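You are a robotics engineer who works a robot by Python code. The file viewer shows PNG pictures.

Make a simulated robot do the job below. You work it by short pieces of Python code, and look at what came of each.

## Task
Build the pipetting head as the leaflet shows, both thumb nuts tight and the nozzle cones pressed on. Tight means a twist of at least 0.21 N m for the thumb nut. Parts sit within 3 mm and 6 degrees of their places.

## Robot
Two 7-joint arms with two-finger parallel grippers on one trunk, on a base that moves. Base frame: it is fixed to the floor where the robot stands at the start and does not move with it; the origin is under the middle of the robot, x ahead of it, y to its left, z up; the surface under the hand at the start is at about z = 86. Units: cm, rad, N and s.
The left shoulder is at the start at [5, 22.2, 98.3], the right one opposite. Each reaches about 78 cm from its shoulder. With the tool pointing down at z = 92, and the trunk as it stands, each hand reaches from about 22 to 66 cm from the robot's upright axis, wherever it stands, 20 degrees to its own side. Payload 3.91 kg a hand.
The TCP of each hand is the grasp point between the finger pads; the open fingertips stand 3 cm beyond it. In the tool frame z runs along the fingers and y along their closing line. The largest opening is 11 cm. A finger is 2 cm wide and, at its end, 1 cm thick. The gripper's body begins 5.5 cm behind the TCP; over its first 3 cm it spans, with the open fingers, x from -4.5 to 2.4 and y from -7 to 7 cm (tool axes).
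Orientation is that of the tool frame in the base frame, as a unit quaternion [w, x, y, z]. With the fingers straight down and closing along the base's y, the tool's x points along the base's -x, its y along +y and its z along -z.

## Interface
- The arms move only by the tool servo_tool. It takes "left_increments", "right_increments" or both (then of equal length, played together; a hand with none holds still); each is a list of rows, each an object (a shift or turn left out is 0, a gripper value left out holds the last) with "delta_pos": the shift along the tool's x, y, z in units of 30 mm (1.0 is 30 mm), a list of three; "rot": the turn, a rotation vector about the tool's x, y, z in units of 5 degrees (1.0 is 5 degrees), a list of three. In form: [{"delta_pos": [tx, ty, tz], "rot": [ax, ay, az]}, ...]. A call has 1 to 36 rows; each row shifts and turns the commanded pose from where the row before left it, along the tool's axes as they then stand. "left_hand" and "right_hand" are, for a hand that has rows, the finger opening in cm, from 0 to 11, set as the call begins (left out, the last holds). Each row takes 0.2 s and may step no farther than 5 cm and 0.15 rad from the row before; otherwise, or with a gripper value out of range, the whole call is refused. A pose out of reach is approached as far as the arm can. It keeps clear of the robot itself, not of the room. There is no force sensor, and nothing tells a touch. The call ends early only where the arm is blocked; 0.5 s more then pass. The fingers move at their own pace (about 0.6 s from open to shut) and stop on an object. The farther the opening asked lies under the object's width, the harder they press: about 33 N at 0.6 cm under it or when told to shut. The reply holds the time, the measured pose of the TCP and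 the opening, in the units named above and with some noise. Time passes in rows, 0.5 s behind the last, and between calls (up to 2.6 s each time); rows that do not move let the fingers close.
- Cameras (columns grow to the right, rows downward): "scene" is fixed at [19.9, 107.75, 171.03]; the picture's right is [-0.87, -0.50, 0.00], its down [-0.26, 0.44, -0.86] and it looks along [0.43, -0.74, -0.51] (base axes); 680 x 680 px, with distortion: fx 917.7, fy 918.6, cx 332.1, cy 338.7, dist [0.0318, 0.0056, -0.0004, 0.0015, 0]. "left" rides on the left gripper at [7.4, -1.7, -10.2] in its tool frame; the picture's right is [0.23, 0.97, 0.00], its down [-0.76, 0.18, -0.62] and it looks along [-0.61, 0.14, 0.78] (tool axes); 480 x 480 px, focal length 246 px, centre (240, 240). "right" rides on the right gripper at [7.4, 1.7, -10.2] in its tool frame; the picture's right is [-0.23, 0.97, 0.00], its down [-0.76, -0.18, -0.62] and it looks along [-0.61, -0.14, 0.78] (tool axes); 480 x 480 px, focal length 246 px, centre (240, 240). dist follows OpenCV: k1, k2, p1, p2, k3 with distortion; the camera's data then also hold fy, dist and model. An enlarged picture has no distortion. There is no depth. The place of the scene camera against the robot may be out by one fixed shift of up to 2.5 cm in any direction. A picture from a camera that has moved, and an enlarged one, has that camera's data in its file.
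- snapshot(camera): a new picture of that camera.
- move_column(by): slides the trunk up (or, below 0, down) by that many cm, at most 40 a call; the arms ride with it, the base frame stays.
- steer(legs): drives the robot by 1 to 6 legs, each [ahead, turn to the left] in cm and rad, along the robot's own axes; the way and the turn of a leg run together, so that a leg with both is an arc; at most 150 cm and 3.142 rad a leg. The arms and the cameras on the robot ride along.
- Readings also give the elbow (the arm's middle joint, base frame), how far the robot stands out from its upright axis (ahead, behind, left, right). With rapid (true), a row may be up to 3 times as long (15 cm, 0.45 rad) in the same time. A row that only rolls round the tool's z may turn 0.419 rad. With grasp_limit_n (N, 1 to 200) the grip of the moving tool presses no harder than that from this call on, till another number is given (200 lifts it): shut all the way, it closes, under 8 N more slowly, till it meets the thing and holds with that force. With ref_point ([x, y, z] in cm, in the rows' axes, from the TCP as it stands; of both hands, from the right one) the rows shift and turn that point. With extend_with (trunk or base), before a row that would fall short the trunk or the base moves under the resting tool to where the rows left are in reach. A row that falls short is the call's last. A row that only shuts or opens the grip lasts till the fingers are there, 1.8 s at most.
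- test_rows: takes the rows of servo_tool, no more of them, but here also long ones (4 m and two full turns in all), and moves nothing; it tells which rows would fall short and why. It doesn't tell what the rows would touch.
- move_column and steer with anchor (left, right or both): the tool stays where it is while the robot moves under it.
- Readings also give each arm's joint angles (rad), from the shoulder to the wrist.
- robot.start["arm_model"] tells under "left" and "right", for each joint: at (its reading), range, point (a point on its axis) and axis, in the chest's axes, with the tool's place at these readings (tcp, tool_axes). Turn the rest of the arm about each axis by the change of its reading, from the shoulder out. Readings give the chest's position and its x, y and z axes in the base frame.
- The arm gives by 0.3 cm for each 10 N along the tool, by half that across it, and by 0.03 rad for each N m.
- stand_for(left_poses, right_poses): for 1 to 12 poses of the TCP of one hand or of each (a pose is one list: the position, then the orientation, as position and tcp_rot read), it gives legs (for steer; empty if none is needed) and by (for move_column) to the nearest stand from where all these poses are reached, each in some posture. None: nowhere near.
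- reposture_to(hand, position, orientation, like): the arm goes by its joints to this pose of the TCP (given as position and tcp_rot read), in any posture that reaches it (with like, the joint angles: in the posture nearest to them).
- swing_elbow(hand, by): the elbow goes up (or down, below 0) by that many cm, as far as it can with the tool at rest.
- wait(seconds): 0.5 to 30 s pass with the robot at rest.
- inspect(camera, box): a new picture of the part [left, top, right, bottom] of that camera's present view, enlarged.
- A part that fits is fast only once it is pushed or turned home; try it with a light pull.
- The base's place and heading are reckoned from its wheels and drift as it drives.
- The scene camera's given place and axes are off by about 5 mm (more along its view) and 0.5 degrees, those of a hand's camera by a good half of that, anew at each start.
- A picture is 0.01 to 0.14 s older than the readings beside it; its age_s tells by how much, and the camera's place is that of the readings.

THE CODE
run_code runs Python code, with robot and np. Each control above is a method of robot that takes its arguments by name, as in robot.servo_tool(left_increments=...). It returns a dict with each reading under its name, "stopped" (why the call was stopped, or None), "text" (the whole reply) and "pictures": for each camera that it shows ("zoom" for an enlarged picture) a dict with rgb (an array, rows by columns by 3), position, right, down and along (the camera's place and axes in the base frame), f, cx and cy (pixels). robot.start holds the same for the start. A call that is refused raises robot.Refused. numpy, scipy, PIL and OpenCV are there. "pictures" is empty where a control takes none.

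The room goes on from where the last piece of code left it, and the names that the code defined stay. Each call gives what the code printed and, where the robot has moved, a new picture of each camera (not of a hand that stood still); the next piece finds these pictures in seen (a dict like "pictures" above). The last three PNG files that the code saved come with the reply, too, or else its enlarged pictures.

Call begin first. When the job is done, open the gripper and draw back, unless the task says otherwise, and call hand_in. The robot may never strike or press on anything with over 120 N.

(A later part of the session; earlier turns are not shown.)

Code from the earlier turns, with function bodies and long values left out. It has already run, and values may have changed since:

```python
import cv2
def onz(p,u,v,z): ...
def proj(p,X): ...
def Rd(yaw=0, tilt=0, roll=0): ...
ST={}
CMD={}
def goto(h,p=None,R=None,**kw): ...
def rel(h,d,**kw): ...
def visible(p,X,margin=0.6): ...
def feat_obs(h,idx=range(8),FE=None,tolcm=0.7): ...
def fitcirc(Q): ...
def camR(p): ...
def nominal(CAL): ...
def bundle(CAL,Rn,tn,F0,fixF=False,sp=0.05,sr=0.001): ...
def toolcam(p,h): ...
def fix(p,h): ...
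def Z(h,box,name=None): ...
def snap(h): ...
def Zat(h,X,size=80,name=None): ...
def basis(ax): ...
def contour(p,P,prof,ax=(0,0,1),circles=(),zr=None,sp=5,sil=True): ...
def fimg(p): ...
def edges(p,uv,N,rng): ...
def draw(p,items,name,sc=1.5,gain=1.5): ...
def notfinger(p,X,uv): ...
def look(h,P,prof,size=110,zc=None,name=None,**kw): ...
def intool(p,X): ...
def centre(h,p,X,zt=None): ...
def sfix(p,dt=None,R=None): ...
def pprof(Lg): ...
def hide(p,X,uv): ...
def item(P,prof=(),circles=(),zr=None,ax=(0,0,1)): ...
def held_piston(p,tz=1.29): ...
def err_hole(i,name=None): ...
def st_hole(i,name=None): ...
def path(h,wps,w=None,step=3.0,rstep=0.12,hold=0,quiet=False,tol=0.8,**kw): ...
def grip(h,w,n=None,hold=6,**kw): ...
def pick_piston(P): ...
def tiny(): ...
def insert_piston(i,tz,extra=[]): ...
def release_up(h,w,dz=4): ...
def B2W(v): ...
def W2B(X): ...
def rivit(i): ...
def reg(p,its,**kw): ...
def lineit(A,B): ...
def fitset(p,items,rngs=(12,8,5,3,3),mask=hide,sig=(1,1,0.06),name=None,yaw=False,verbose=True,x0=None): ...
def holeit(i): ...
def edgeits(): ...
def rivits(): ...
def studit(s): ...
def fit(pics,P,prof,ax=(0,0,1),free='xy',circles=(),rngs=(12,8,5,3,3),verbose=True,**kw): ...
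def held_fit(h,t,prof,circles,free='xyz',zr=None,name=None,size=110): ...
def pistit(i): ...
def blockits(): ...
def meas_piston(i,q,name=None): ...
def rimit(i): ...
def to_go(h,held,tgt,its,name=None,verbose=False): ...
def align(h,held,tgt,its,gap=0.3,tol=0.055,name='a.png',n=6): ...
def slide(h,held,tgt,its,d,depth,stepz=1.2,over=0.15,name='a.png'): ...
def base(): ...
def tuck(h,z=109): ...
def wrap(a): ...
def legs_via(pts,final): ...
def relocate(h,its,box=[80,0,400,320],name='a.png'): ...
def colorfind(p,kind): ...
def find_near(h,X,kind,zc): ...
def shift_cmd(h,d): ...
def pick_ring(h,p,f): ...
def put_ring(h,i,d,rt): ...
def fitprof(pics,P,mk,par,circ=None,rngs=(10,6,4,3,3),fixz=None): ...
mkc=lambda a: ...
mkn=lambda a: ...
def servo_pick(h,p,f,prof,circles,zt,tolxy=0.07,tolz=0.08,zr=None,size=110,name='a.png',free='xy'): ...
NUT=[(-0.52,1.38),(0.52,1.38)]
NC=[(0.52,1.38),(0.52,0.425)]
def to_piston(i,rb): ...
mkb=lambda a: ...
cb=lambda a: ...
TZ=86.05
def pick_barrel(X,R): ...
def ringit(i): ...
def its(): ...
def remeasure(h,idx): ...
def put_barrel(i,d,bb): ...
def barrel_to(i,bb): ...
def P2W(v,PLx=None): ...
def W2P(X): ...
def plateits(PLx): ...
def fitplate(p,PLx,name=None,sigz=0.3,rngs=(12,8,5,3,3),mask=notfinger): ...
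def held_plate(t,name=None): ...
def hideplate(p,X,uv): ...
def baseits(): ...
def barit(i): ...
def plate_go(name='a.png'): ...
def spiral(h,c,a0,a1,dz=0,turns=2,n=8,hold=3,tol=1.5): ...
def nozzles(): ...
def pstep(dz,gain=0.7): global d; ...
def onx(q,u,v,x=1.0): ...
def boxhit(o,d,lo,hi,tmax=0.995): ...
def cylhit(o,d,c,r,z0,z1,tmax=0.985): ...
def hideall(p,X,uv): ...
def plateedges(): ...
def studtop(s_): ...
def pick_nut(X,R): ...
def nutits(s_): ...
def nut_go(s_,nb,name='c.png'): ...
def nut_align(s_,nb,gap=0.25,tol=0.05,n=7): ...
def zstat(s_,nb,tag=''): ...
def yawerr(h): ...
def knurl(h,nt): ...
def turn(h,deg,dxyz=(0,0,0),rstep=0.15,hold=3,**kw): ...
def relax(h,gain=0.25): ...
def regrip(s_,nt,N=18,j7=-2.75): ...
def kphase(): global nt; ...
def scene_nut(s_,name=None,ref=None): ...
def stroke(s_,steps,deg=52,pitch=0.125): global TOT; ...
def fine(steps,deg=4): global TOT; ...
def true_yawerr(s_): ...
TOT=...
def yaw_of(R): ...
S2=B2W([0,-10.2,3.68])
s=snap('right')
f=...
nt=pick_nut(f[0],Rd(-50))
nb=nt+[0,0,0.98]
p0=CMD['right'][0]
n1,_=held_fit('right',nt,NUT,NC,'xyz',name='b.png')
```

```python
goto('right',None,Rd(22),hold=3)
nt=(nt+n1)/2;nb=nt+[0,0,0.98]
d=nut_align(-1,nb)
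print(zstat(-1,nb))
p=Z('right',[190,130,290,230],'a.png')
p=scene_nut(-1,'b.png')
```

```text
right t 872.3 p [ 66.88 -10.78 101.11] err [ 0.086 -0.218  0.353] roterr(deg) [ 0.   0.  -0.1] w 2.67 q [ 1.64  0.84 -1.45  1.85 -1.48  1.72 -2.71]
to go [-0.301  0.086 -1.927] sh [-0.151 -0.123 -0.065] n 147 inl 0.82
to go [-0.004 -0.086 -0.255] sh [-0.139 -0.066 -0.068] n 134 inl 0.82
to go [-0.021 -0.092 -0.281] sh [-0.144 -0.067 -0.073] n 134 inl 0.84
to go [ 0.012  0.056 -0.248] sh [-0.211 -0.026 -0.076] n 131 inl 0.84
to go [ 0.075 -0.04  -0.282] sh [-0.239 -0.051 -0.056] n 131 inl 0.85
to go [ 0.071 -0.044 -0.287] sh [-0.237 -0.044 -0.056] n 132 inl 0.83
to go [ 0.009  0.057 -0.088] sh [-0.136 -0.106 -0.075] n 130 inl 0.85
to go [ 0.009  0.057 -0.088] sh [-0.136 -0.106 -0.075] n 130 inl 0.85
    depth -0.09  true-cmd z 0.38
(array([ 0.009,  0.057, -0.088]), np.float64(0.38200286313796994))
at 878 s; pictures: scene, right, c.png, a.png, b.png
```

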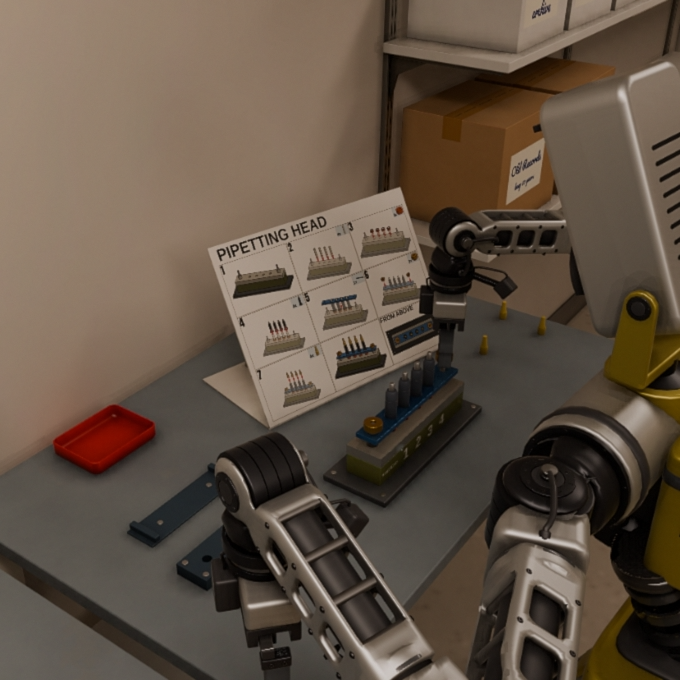

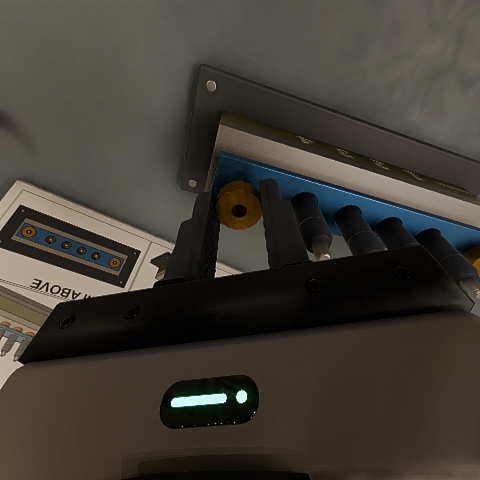

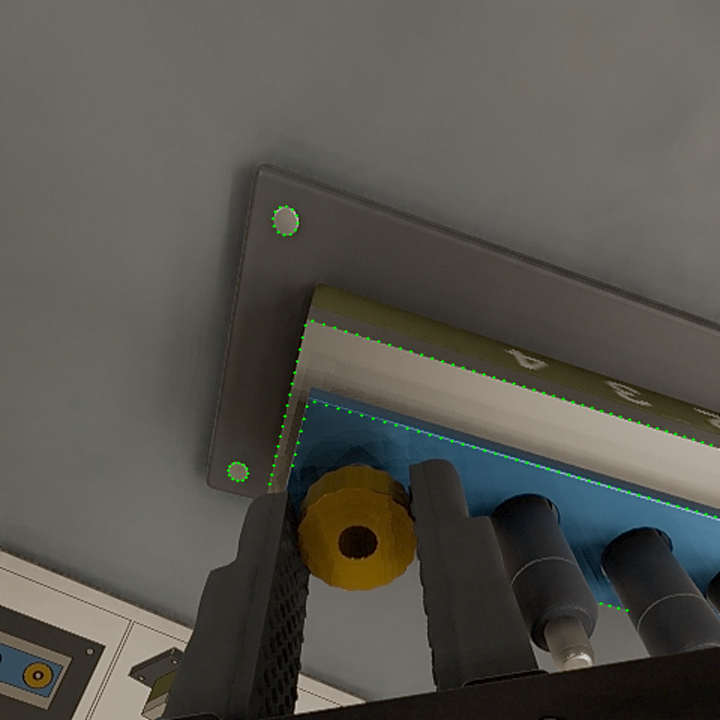

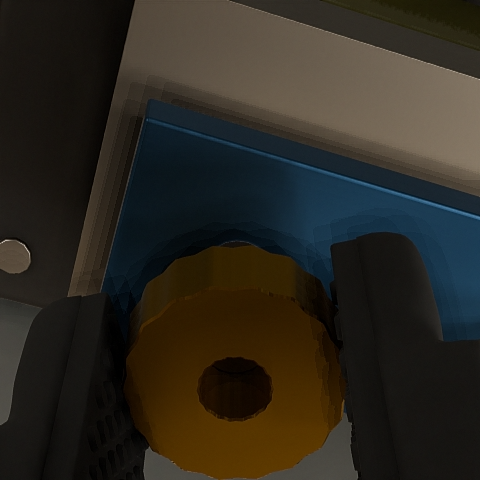

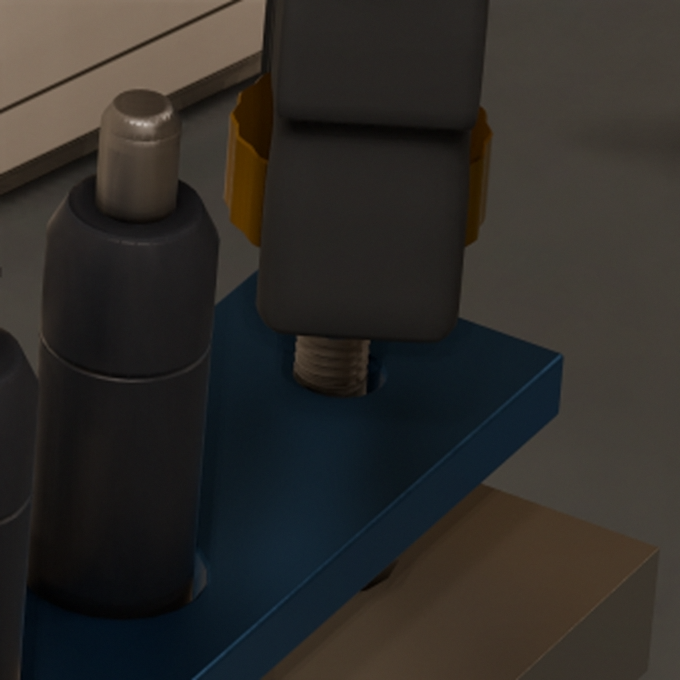

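```python
p=scene_nut(-1,'b.png')
A=onz(p,331.5,375,B2W([0,0,2.3])[2]);print(A)
for dz in (0,1.38,1.47,2.45,3.0): print(dz,proj(p,A+[0,0,dz]))
print(proj(p,A+np.array([-0.87,-0.5,0])*0.1)-proj(p,A))
print(p['rgb'].shape)
```

```text
[64.442 -3.191 94.506]
0 [331.44  373.844]
1.38 [339.698 261.324]
1.47 [340.239 253.946]
2.45 [346.158 173.294]
3.0 [349.499 127.775]
[9.689 0.011]
(680, 680, 3)
at 878 s; pictures: b.png
```

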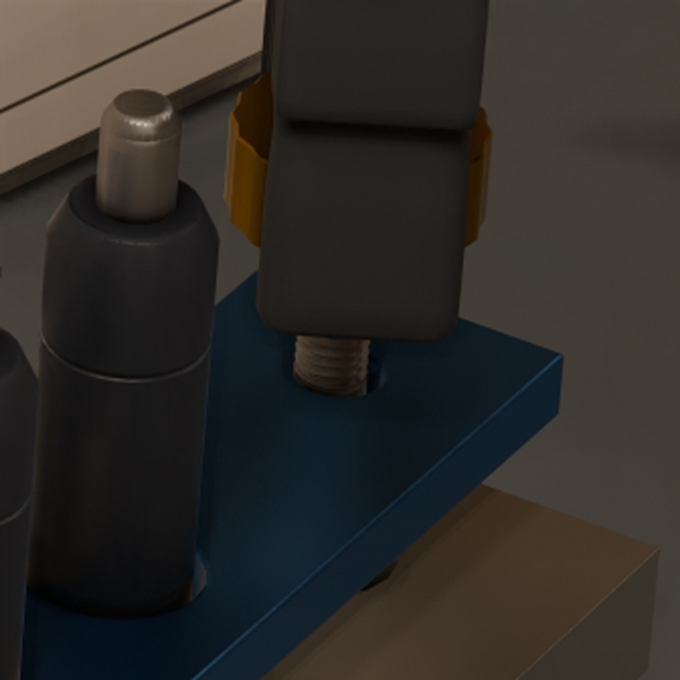

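```python
def scene_off(name=None):
    p=scene_nut(-1,name);im=cv2.GaussianBlur(p['rgb'],(0,0),1.5).astype(float)
    m=(im[...,0]>im[...,2]*2.2+10)&(im[...,0]>im[...,1]*1.25)
    m[:,:200]=False;m[:,530:]=False;m[450:]=False
    ys,xs=np.nonzero(m);l=xs.min();r=xs.max();yl=ys[xs<l+4].mean();yr=ys[xs>r-4].mean();yc=(yl+yr)/2
    ex=331.44+(373.8-yc)*(346.158-331.44)/(373.844-173.294)
    return round(((l+r)/2-ex)/96.9,3),(l,r,round(yc))
print(scene_off())
for k in range(5):
    so=scene_off()[0];d=nut_go(-1,nb)
    u=np.array([-0.87,-0.5]);v=np.array([0.5,-0.87])
    du=-so*0.7+0.3*(d[:2]@u);dv=d[:2]@v
    print('scene off',so,'du %.3f dv %.3f'%(du,dv))
    if np.hypot(du,dv)<0.055: break
    dd=du*u+dv*v;rel('right',[dd[0]*0.9,dd[1]*0.9,(d[2]+0.2) if d[2]>-0.12 else 0],hold=3,quiet=True)
print(zstat(-1,nb),scene_off('b.png'))
```

```text
(np.float64(0.117), (np.int64(226), np.int64(491), 159))
to go [ 0.009  0.057 -0.088] sh [-0.136 -0.106 -0.075] n 130 inl 0.85
scene off 0.117 du -0.093 dv -0.045
to go [-0.098 -0.052 -0.279] sh [-0.139 -0.049 -0.08 ] n 133 inl 0.82
scene off -0.009 du 0.040 dv -0.004
to go [-0.098 -0.052 -0.279] sh [-0.139 -0.049 -0.08 ] n 133 inl 0.82
    depth -0.28  true-cmd z 0.46
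(array([-0.098, -0.052, -0.279]), np.float64(0.4609632180522141)) (np.float64(-0.009), (np.int64(215), np.int64(480), 143))
at 879 s; pictures: scene, c.png, b.png
```

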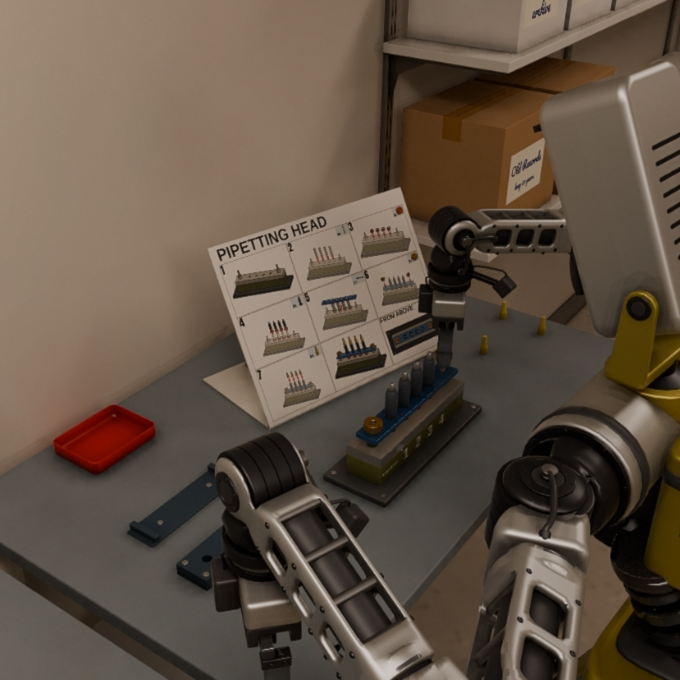

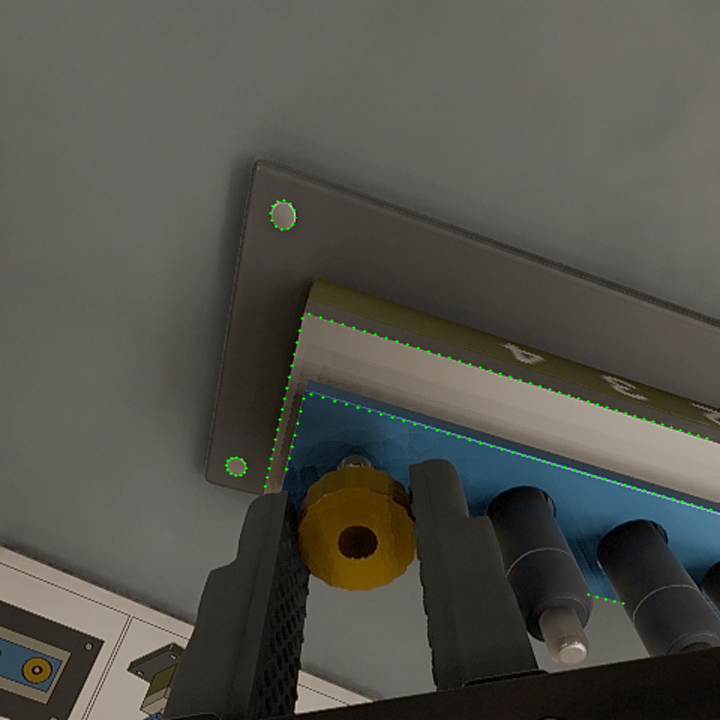

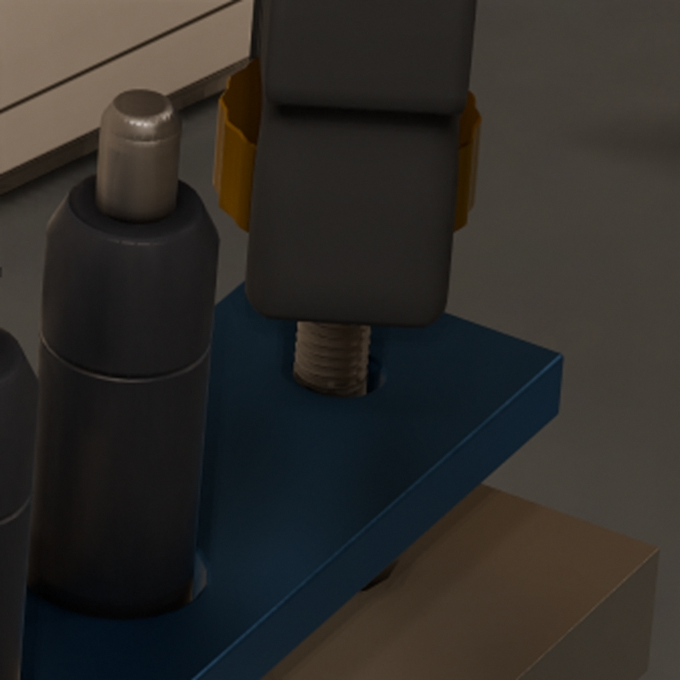

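```python
base=[]
for k in range(9):
    rel('right',[0,0,-0.19],hold=2,quiet=True)
    d,e=zstat(-1,nb,str(k));print('     scene',scene_off())
    if e>0.44+0.24: break
p=scene_nut(-1,'b.png');Z('right',[190,150,290,250],'a.png');
```

```text
to go [-0.143  0.027 -0.208] sh [-0.16  -0.103 -0.047] n 132 inl 0.86
0    depth -0.21  true-cmd z 0.58
     scene (np.float64(-0.04), (np.int64(212), np.int64(476), 150))
to go [-0.166  0.035  0.189] sh [-0.255  0.008 -0.075] n 128 inl 0.83
1    depth 0.19  true-cmd z 0.37
     scene (np.float64(-0.052), (np.int64(209), np.int64(473), 175))
to go [-0.11  -0.043  0.412] sh [-0.183  0.001 -0.081] n 129 inl 0.84
2    depth 0.41  true-cmd z 0.34
     scene (np.float64(-0.028), (np.int64(211), np.int64(474), 186))
to go [-0.095 -0.048  0.497] sh [-0.104 -0.081 -0.063] n 128 inl 0.84
3    depth 0.50  true-cmd z 0.45
     scene (np.float64(-0.034), (np.int64(211), np.int64(472), 191))
to go [-0.035  0.     0.696] sh [-0.132 -0.023 -0.071] n 126 inl 0.87
4    depth 0.70  true-cmd z 0.44
     scene (np.float64(0.061), (np.int64(218), np.int64(480), 216))
to go [-0.065  0.001  0.868] sh [-0.15  -0.039 -0.054] n 125 inl 0.87
5    depth 0.87  true-cmd z 0.45
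     scene (np.float64(0.011), (np.int64(213), np.int64(473), 230))
to go [-0.066  0.002  0.87 ] sh [-0.147 -0.04  -0.05 ] n 125 inl 0.88
6    depth 0.87  true-cmd z 0.64
     scene (np.float64(0.018), (np.int64(214), np.int64(473), 233))
right t 884.7 p [ 66.6  -10.61  98.38] err [-0.052 -0.046  0.811] roterr(deg) [ 0.11  0.02 -0.21] w 2.67 q [ 1.59  0.85 -1.47  1.88 -1.52  1.68 -2.7 ]
Traceback (most recent call last):
  File "code126", line 3, in <module>
    rel('right',[0,0,-0.19],hold=2,quiet=True)
    ~~~^^^^^^^^^^^^^^^^^^^^^^^^^^^^^^^^^^^^^^^
  File "code6", line 48, in rel
    def rel(h,d,**kw): return path(h,[(CMD[h][0]+np.array(d,float),None)],**kw)
                              ~~~~^^^^^^^^^^^^^^^^^^^^^^^^^^^^^^^^^^^^^^^^^^^^^
  File "code35", line 22, in path
    show(h); raise RuntimeError('large error (command kept)')
             ^^^^^^^^^^^^^^^^^^^^^^^^^^^^^^^^^^^^^^^^^^^^^^^^
RuntimeError: large error (command kept)
at 885 s; pictures: scene, right, c.png
```

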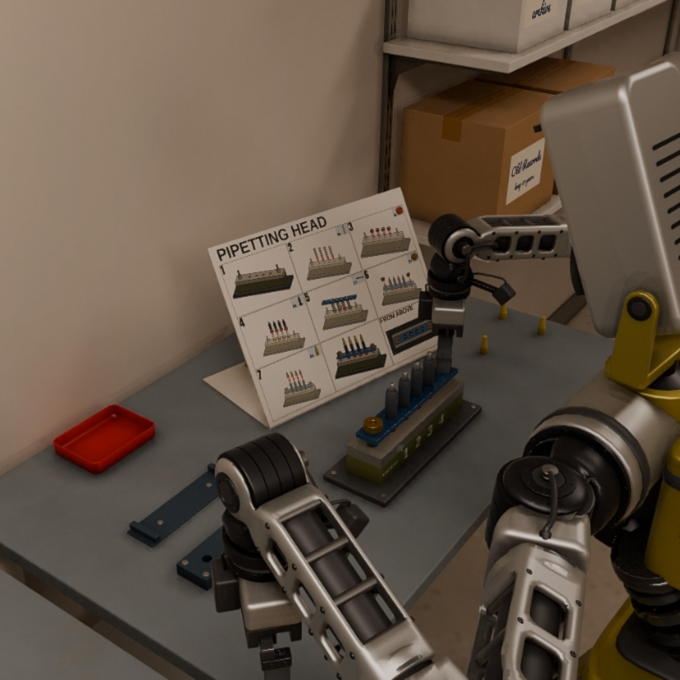

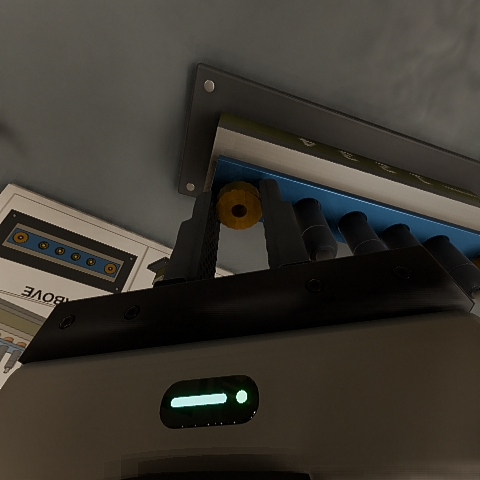

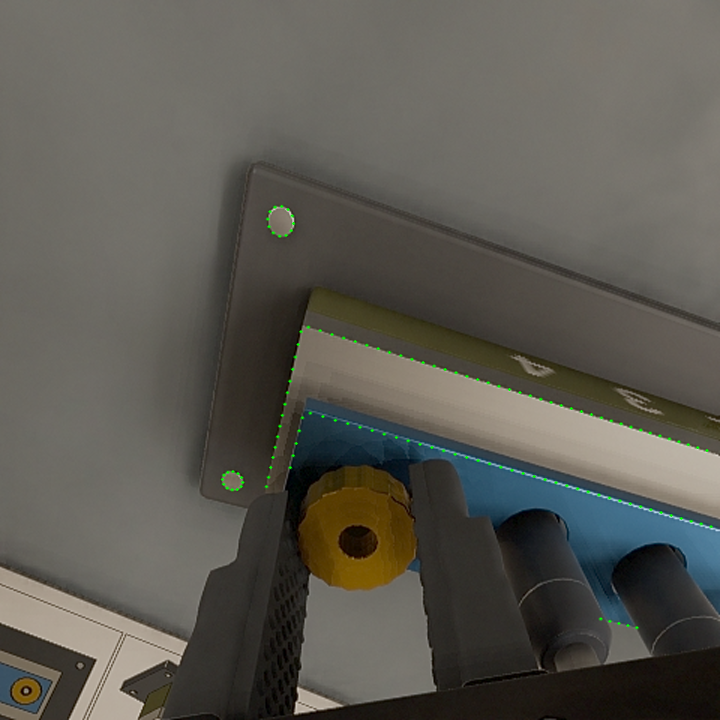

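```python
rel('right',[0,0,0.18],hold=2,quiet=True,tol=1.2)
print(zstat(-1,nb))
TOT1=TOT;TOT=0
r=stroke(-1,6,53);print(r)
print(zstat(-1,nb))
```

```text
to go [-0.069  0.002  0.872] sh [-0.151 -0.041 -0.053] n 125 inl 0.88
    depth 0.87  true-cmd z 0.65
(array([-0.069,  0.002,  0.872]), np.float64(0.650185297855657))
knurl at start 1.5
turned 53 rot err [ 0.047 -0.168 -0.289] knurl (0.5, 0.015) dk -1.0 j7 -1.778 w 2.67
turned 106 rot err [ 0.007  0.027 -0.373] knurl (-0.1, 0.014) dk -0.6 j7 -0.848 w 2.67
turned 159 rot err [-0.083 -0.007 -0.399] knurl (0.8, 0.015) dk 0.9 j7 0.075 w 2.67
turned 212 rot err [-0.114 -0.14  -0.32 ] knurl (0.8, 0.019) dk 0.0 j7 1.0 w 2.67
turned 265 rot err [-0.085 -0.224 -0.498] knurl (-2.3, 0.019) dk -3.1 j7 1.93 w 2.67
True
to go [ 0.026 -0.119  1.03 ] sh [-0.117 -0.11  -0.006] n 120 inl 0.86
    depth 1.03  true-cmd z 0.58
(array([ 0.026, -0.119,  1.03 ]), np.float64(0.5844071930234094))
at 896 s; pictures: scene, right, c.png
```

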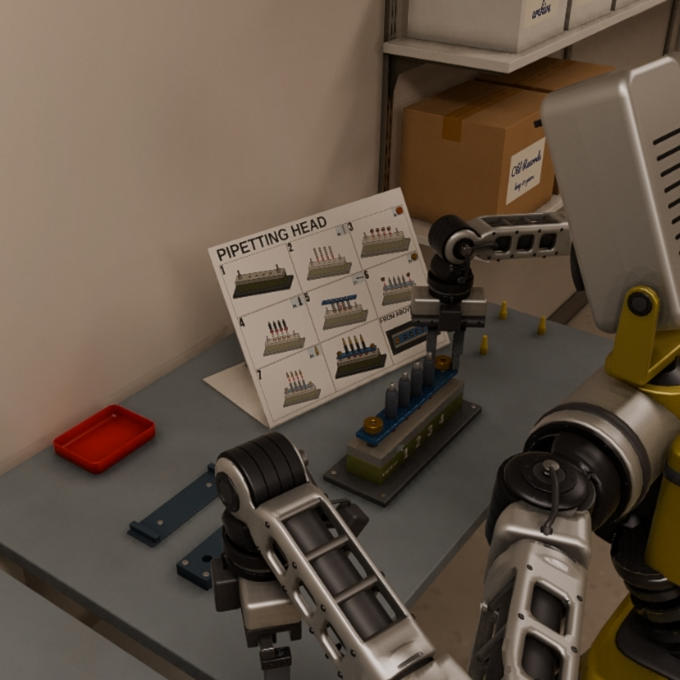

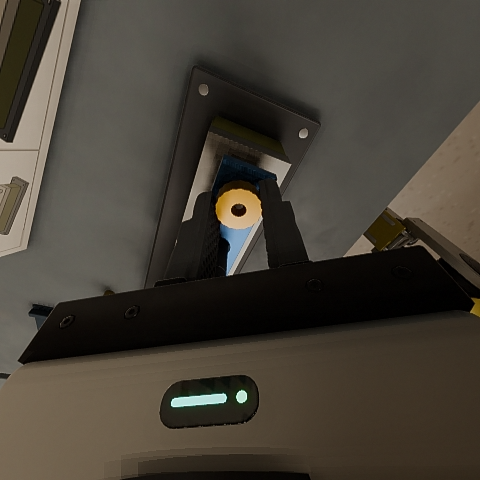

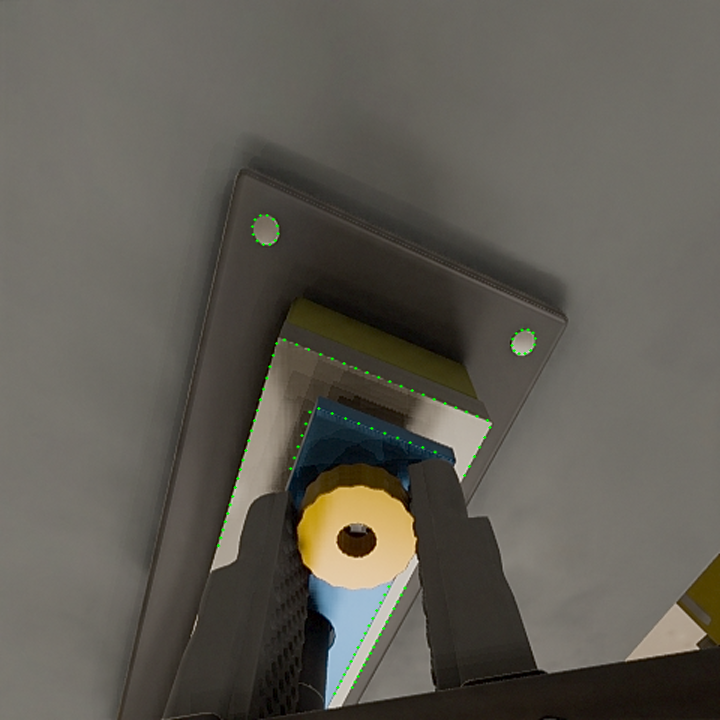

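```python
r=stroke(-1,1,53)
d0,e0=zstat(-1,nb,'before pull')
rel('right',[0,0,0.4],hold=2,quiet=True,tol=1.2);d1,e1=zstat(-1,nb,'pulled')
n,_=held_fit('right',nt,NUT,NC,'xyz');print(n)
rel('right',[0,0,-0.22],hold=2,quiet=True,tol=1.2);zstat(-1,nb,'neutral')
```

```text
knurl at start -2.3
turned 318 rot err [-0.009 -0.221 -0.162] knurl (-2.6, 0.014) dk -0.3 j7 2.852 w 2.66
to go [-0.074 -0.085  1.012] sh [-0.142 -0.041 -0.001] n 136 inl 0.89
before pull    depth 1.01  true-cmd z 0.62
to go [-0.074 -0.084  1.007] sh [-0.145 -0.04  -0.001] n 136 inl 0.90
pulled    depth 1.01  true-cmd z 0.23
fit [ 66.687 -10.573  95.868] tilt deg [-0.2   0.01] dr 0.000 n 234 inl 0.53 med 0.97
[-0.017  0.004  2.394]
to go [-0.073 -0.085  1.007] sh [-0.14  -0.043 -0.001] n 136 inl 0.90
neutral    depth 1.01  true-cmd z 0.45
at 899 s; pictures: scene, right, c.png
```

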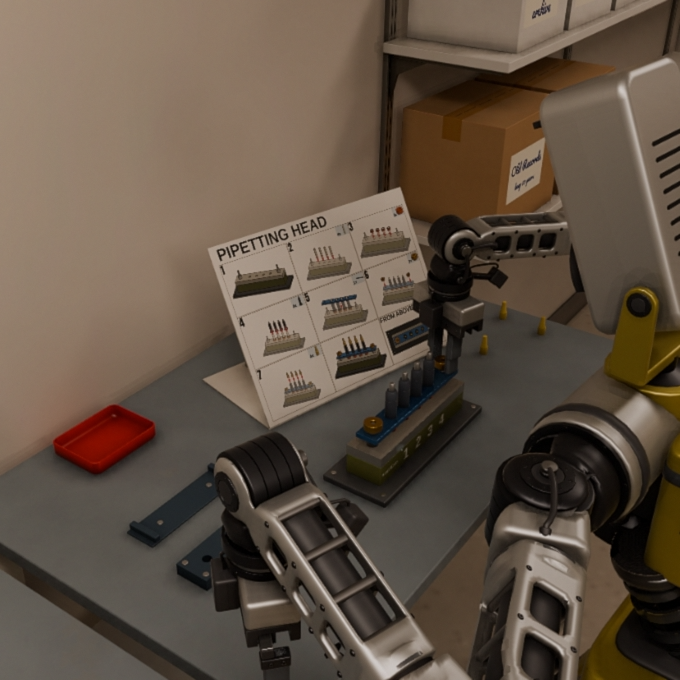

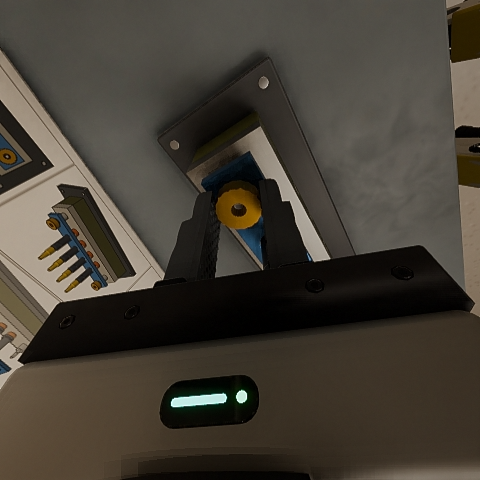

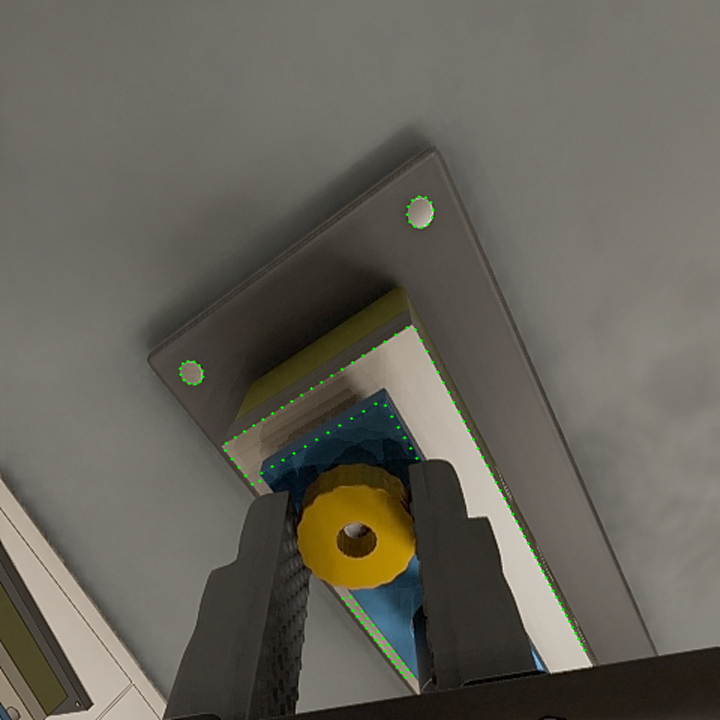

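```python
for k in range(2):
    nt=regrip(-1,nt,N=18,j7=-2.75);nb=nt+[0,0,0.98]
    r=stroke(-1,6,53);zstat(-1,nb,'after stroke')
    if r: break
print(TOT,r)
```

```text
fit [ 66.721 -10.56   95.732] tilt deg [-0.03 -0.17] dr 0.000 n 301 inl 0.62 med 0.80
   nut in tool [-0.087 -0.035  2.577]
fit [ 66.701 -10.657  95.717] tilt deg [ 0.05 -0.19] dr 0.000 n 304 inl 0.63 med 0.85
   nut in tool [0.021 0.065 2.472]
fit [ 66.693 -10.612  95.681] tilt deg [ 0.02 -0.21] dr 0.000 n 234 inl 0.62 med 0.84
   gripped [0.018 0.005 2.475] w 2.68 rot err open [0.185 0.053 0.04 ] shut [0.21  0.02  0.124]
knurl at start -1.0
turned 371 rot err [ 0.095 -0.14  -0.171] knurl (-1.3, 0.013) dk -0.3 j7 -1.834 w 2.68
turned 424 rot err [-0.101 -0.002 -0.246] knurl (-0.5, 0.015) dk 0.8 j7 -0.904 w 2.68
turned 477 rot err [-0.236  0.016  0.007] knurl (-0.5, 0.016) dk 0.0 j7 0.017 w 2.68
turned 530 rot err [ 0.007  0.268 -0.03 ] knurl (-0.2, 0.015) dk 0.3 j7 0.941 w 2.68
turned 583 rot err [-0.025  0.282 -0.057] knurl (0.5, 0.018) dk 0.7 j7 1.866 w 2.67
turned 636 rot err [0.085 0.347 0.23 ] knurl (1.1, 0.018) dk 0.6 j7 2.786 w 2.67
to go [-0.039 -0.039  1.175] sh [-0.183 -0.066 -0.086] n 135 inl 0.83
after stroke    depth 1.18  true-cmd z 0.54
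636 True
at 926 s; pictures: scene, right, c.png
```

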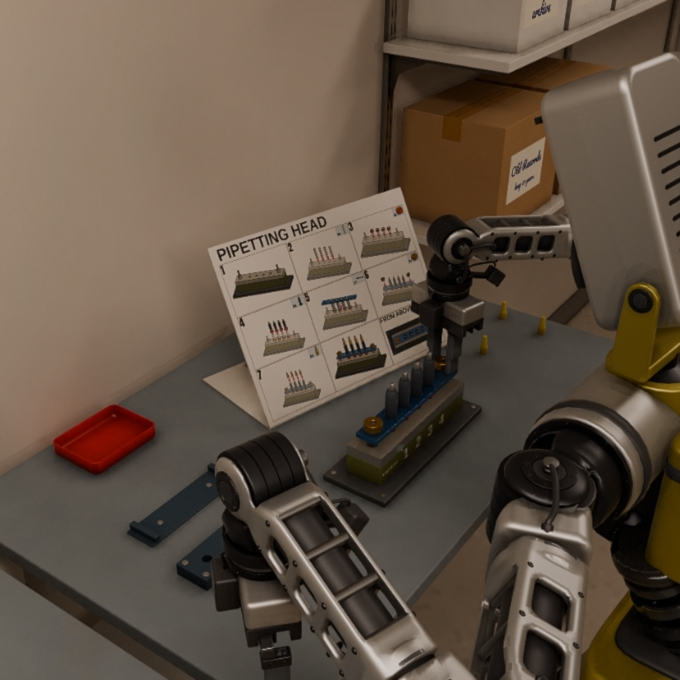

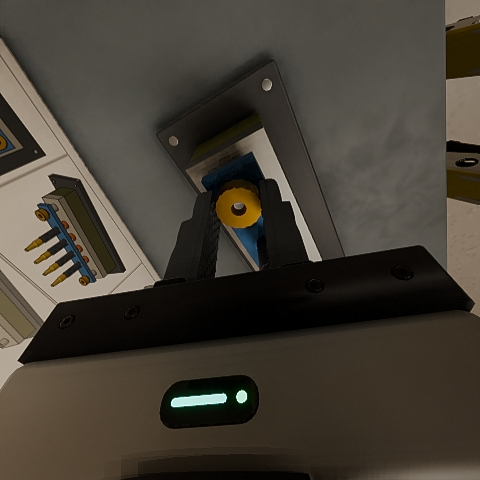

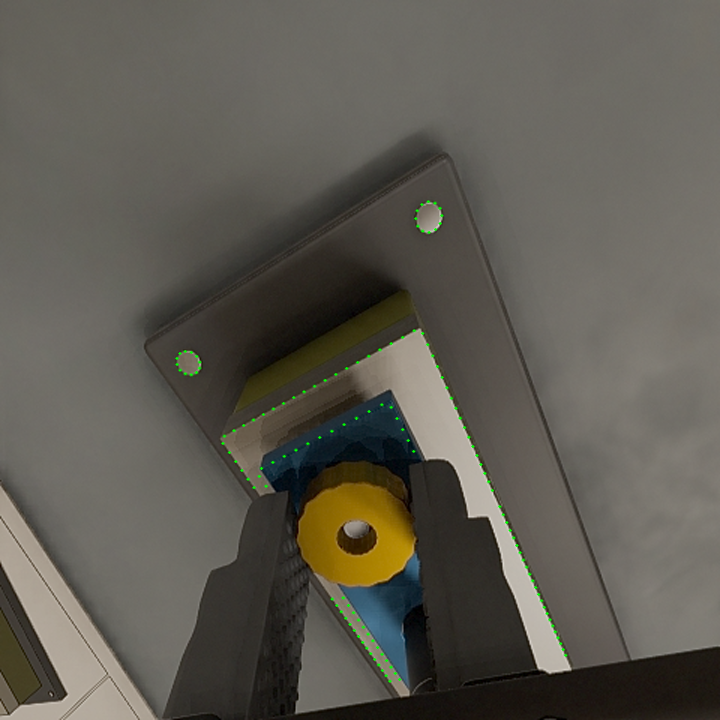

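```python
def stroke(s_,steps,deg=52,pitch=0.125,lim=0.45):
    global TOT
    k0=kphase()[0];print('knurl at start',k0)
    for k in range(steps):
        if ST['right_joint angles'][6]+np.radians(deg)>2.92: break
        turn('right',deg,[0,0,-pitch*deg/360]);TOT+=deg
        ye=yawerr('right');kp=kphase();dk=(kp[0]-k0+10)%20-10
        print('turned',TOT,'rot err',ye,'knurl',kp,'dk %.1f'%dk,'j7',ST['right_joint angles'][6],'w',ST['right_grip_width'])
        if ye[2]>lim or abs(dk)>3.5: return True
        k0=kp[0]
    return False
for k in range(2):
    nt=regrip(-1,nt,N=18,j7=-2.75);nb=nt+[0,0,0.98]
    r=stroke(-1,6,53);zstat(-1,nb,'after stroke')
    if r: break
print(TOT,r)
```

```text
fit [ 66.74  -10.64   95.615] tilt deg [ 0. -0.] dr 0.000 n 303 inl 0.60 med 0.91
   nut in tool [-0.006  0.097  2.55 ]
fit [ 66.747 -10.699  95.554] tilt deg [-0.05  0.03] dr 0.000 n 302 inl 0.58 med 0.92
   nut in tool [-0.014 -0.062  2.439]
fit [ 66.736 -10.702  95.582] tilt deg [-0.08  0.08] dr 0.000 n 249 inl 0.61 med 0.78
   gripped [-0.     0.001  2.412] w 2.75 rot err open [-0.026 -0.052 -0.048] shut [-0.083 -0.076 -0.08 ]
knurl at start -1.2
turned 689 rot err [-0.035  0.027 -0.232] knurl (-2.7, 0.011) dk -1.5 j7 -1.815 w 2.72
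turned 742 rot err [-0.278  0.179 -0.081] knurl (-2.1, 0.011) dk 0.6 j7 -0.892 w 2.72
turned 795 rot err [-0.472  0.389 -0.065] knurl (-2.8, 0.016) dk -0.7 j7 0.033 w 2.72
turned 848 rot err [-0.062  0.137  0.113] knurl (-3.2, 0.016) dk -0.4 j7 0.953 w 2.72
turned 901 rot err [-0.322  0.12  -0.125] knurl (-4.1, 0.019) dk -0.9 j7 1.887 w 2.72
turned 954 rot err [-0.2    0.072  0.055] knurl (-5.0, 0.019) dk -0.9 j7 2.808 w 2.71
to go [-0.051 -0.042  1.131] sh [-0.081 -0.064 -0.05 ] n 136 inl 0.87
after stroke    depth 1.13  true-cmd z 0.69
fit [ 66.608 -10.647  95.504] tilt deg [ 0.21 -0.05] dr 0.000 n 298 inl 0.58 med 0.91
   nut in tool [-0.059 -0.093  2.708]
fit [ 66.705 -10.637  95.568] tilt deg [ 0.14 -0.08] dr 0.000 n 303 inl 0.58 med 0.87
   nut in tool [ 0.036 -0.115  2.508]
fit [ 66.656 -10.539  95.567] tilt deg [ 0.25 -0.09] dr 0.000 n 303 inl 0.60 med 0.81
   nut in tool [ 0.043 -0.009  2.498]
fit [ 66.653 -10.54   95.562] tilt deg [ 0.25 -0.07] dr 0.000 n 235 inl 0.62 med 0.85
   gripped [0.04  0.002 2.503] w 2.67 rot err open [ 0.094  0.253 -0.078] shut [ 0.071  0.251 -0.059]
knurl at start -7.1
right t 969.8 p [ 66.72 -10.67  98.09] err [-0.073 -0.036  0.87 ] roterr(deg) [ 0.14  0.08 -0.39] w 2.67 q [ 1.5   0.85 -1.4   1.88 -1.58  1.7  -1.83]
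Traceback (most recent call last):
  File "code130", line 14, in <module>
    r=stroke(-1,6,53);zstat(-1,nb,'after stroke')
  File "code130", line 6, in stroke
    turn('right',deg,[0,0,-pitch*deg/360]);TOT+=deg
    ~~~~^^^^^^^^^^^^^^^^^^^^^^^^^^^^^^^^^^
  File "code105", line 22, in turn
    return path(h,[(p+np.array(dxyz,float)*(k+1)/n,Rz(-deg*(k+1)/n)@R) for k in range(n)],rstep=rstep,hold=hold,quiet=True,**kw)
  File "code35", line 22, in path
    show(h); raise RuntimeError('large error (command kept)')
             ^^^^^^^^^^^^^^^^^^^^^^^^^^^^^^^^^^^^^^^^^^^^^^^^
RuntimeError: large error (command kept)
at 970 s; pictures: scene, right, c.png
```

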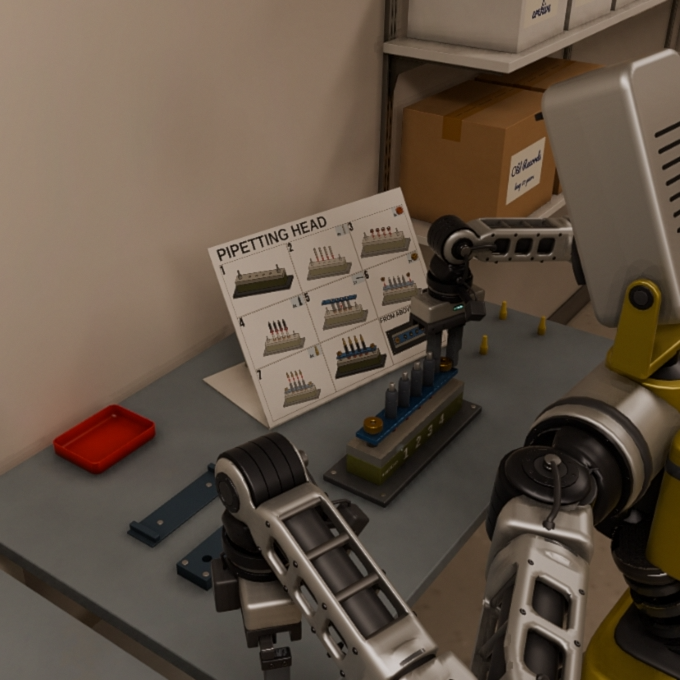

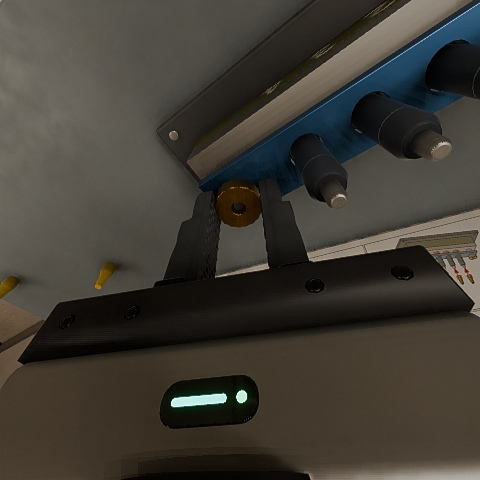

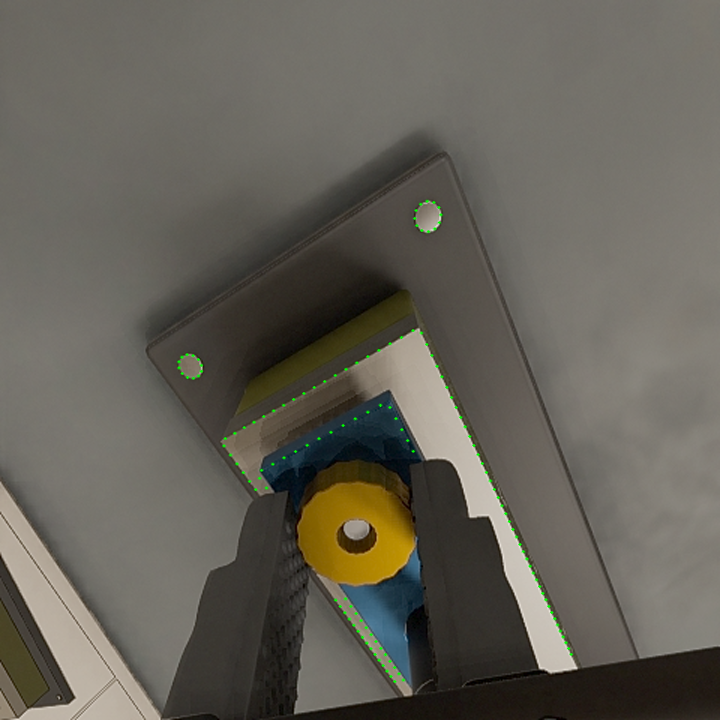

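```python
TOT+=53
p,R=CMD['right'];CMD['right']=(p+[0,0,0.6],R)
zstat(-1,nb,'now')
r=stroke(-1,5,53);zstat(-1,nb,'after stroke');print(TOT,r)
scene_nut(-1,'b.png');scene_nut(1,'a.png');
```

```text
to go [-0.036  0.043  1.231] sh [-0.146 -0.021 -0.079] n 108 inl 0.88
now    depth 1.23  true-cmd z 0.32
knurl at start -7.5
turned 1060 rot err [ 0.223 -0.085 -0.086] knurl (-7.2, 0.01) dk 0.3 j7 -0.911 w 2.67
turned 1113 rot err [-0.005  0.183 -0.111] knurl (-6.9, 0.018) dk 0.3 j7 0.017 w 2.67
turned 1166 rot err [ 0.049  0.35  -0.287] knurl (-6.5, 0.015) dk 0.4 j7 0.946 w 2.67
turned 1219 rot err [ 0.179  0.176 -0.084] knurl (-6.4, 0.017) dk 0.1 j7 1.868 w 2.67
turned 1272 rot err [ 0.346  0.099 -0.087] knurl (-5.9, 0.016) dk 0.5 j7 2.793 w 2.67
to go [-0.035 -0.014  1.355] sh [-0.168 -0.079 -0.06 ] n 136 inl 0.87
after stroke    depth 1.36  true-cmd z 0.29
1272 False
at 980 s; pictures: scene, right, c.png, b.png, a.png
```

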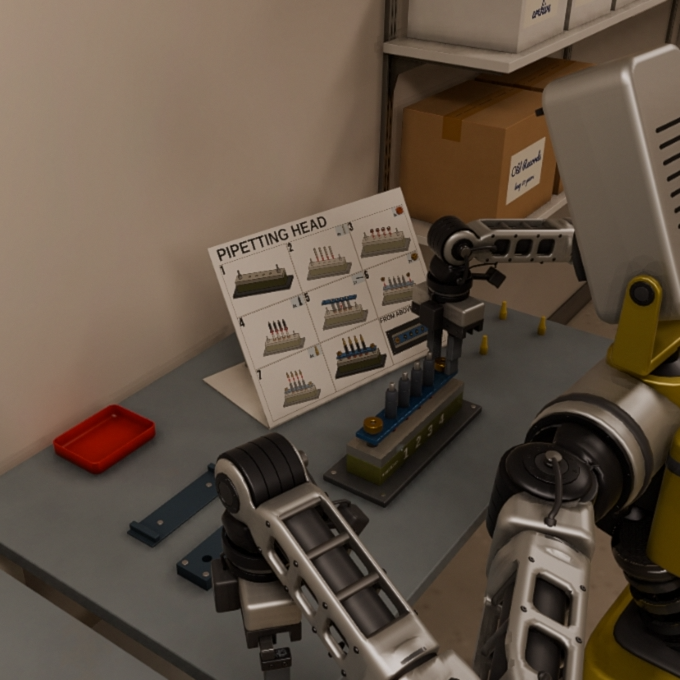

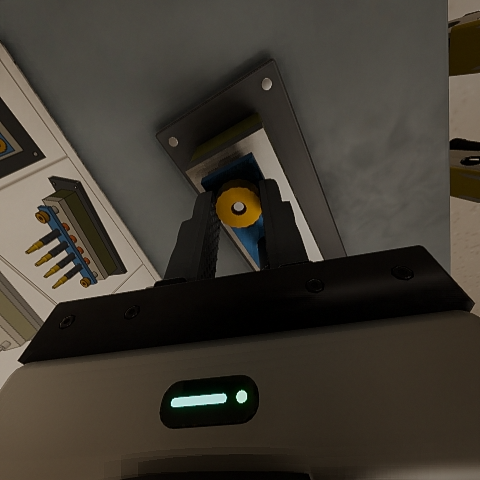

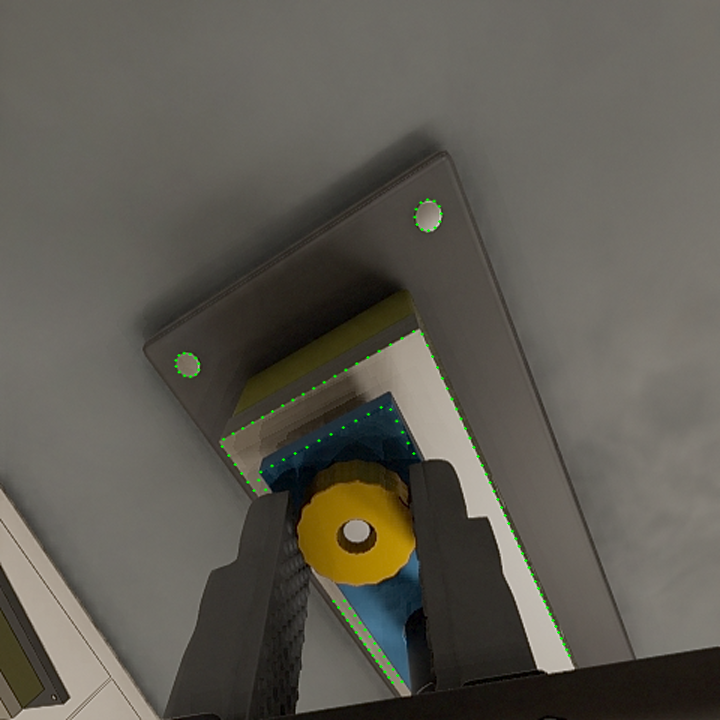

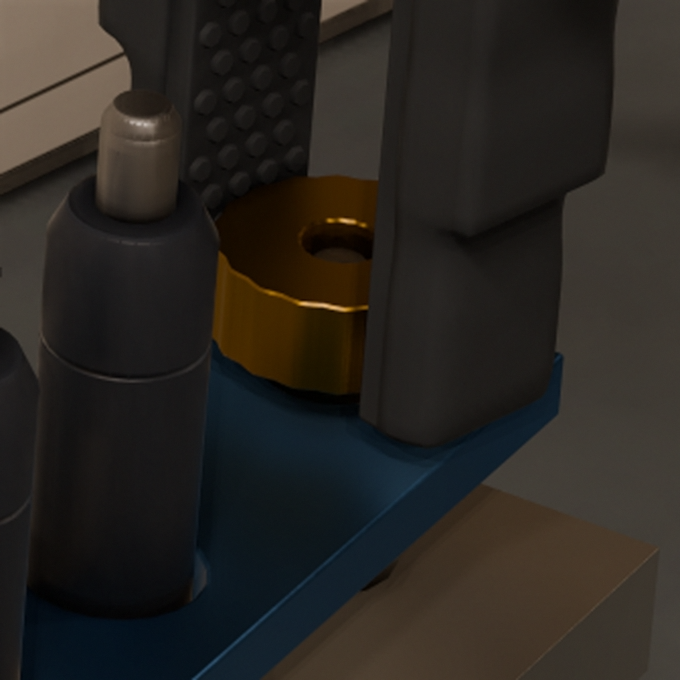

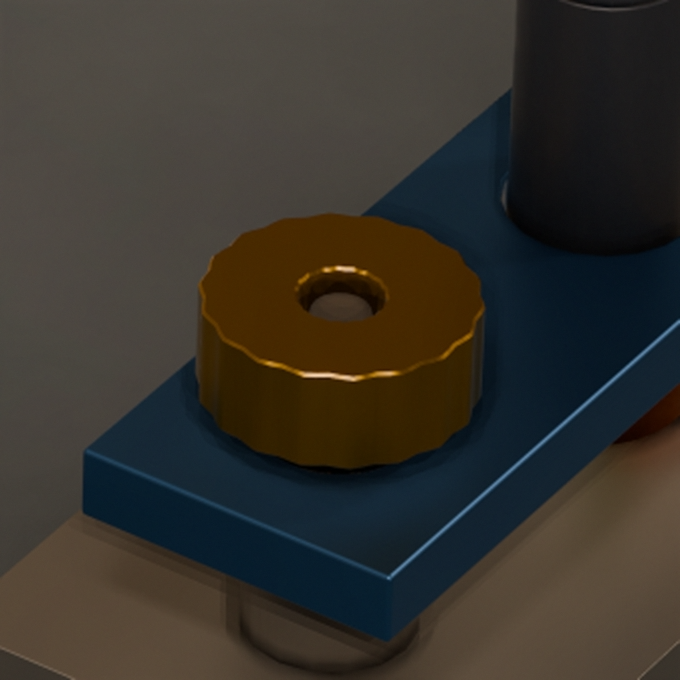

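```python
nt=regrip(-1,nt,N=22,j7=-2.75);nb=nt+[0,0,0.98]
r=stroke(-1,3,48)
def fine2(s_,steps,deg):
    global TOT
    k0=kphase()[0]
    for k in range(steps):
        if ST['right_joint angles'][6]+np.radians(deg)>2.92: print('j7 end');break
        turn('right',deg,hold=0);TOT+=deg
        ty=true_yawerr(s_);kp=kphase();dk=(kp[0]-k0+10)%20-10;k0=kp[0]
        print(TOT,'windup read/cam',ty[:2],'n',ty[2],'j7',ty[3],'knurl',kp,'dk %.1f'%dk,'w',ST['right_grip_width'])
print(true_yawerr(-1))
fine2(-1,7,9)
```

```text
fit [ 66.676 -10.673  95.457] tilt deg [ 0.02 -0.03] dr 0.000 n 303 inl 0.57 med 0.86
   nut in tool [0.094 0.114 2.562]
fit [ 66.759 -10.615  95.484] tilt deg [ 0.09 -0.03] dr 0.000 n 305 inl 0.59 med 0.85
   nut in tool [0.067 0.009 2.471]
fit [ 66.737 -10.618  95.516] tilt deg [ 0.06 -0.08] dr 0.000 n 245 inl 0.61 med 0.80
   gripped [0.093 0.004 2.437] w 2.72 rot err open [0.03  0.094 0.113] shut [0.076 0.055 0.134]
knurl at start -9.1
turned 1320 rot err [-0.07  -0.131 -0.111] knurl (-9.6, 0.013) dk -0.5 j7 -1.908 w 2.72
turned 1368 rot err [-0.23  -0.287 -0.151] knurl (-8.8, 0.009) dk 0.8 j7 -1.066 w 2.72
turned 1416 rot err [-0.613  0.345 -0.105] knurl (-9.2, 0.021) dk -0.4 j7 -0.229 w 2.72
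(-0.105, -0.031, 117, -0.229)
1425 windup read/cam (0.146, 0.187) n 105 j7 -0.08 knurl (-8.8, 0.018) dk 0.4 w 2.72
1434 windup read/cam (0.307, 0.467) n 111 j7 0.075 knurl (-9.9, 0.013) dk -1.1 w 2.72
1443 windup read/cam (0.257, 0.954) n 114 j7 0.234 knurl (9.7, 0.014) dk -0.4 w 2.72
1452 windup read/cam (0.242, 1.25) n 111 j7 0.389 knurl (-10.0, 0.015) dk 0.3 w 2.72
1461 windup read/cam (0.35, 0.611) n 114 j7 0.546 knurl (9.2, 0.017) dk -0.8 w 2.72
1470 windup read/cam (0.501, 0.838) n 113 j7 0.698 knurl (4.9, 0.019) dk -4.3 w 2.71
1479 windup read/cam (0.599, 0.816) n 122 j7 0.857 knurl (-3.2, 0.011) dk -8.1 w 2.64
at 1006 s; pictures: scene, right, 2516_zoom.png, 2519_zoom.png, 2522_zoom.png
```

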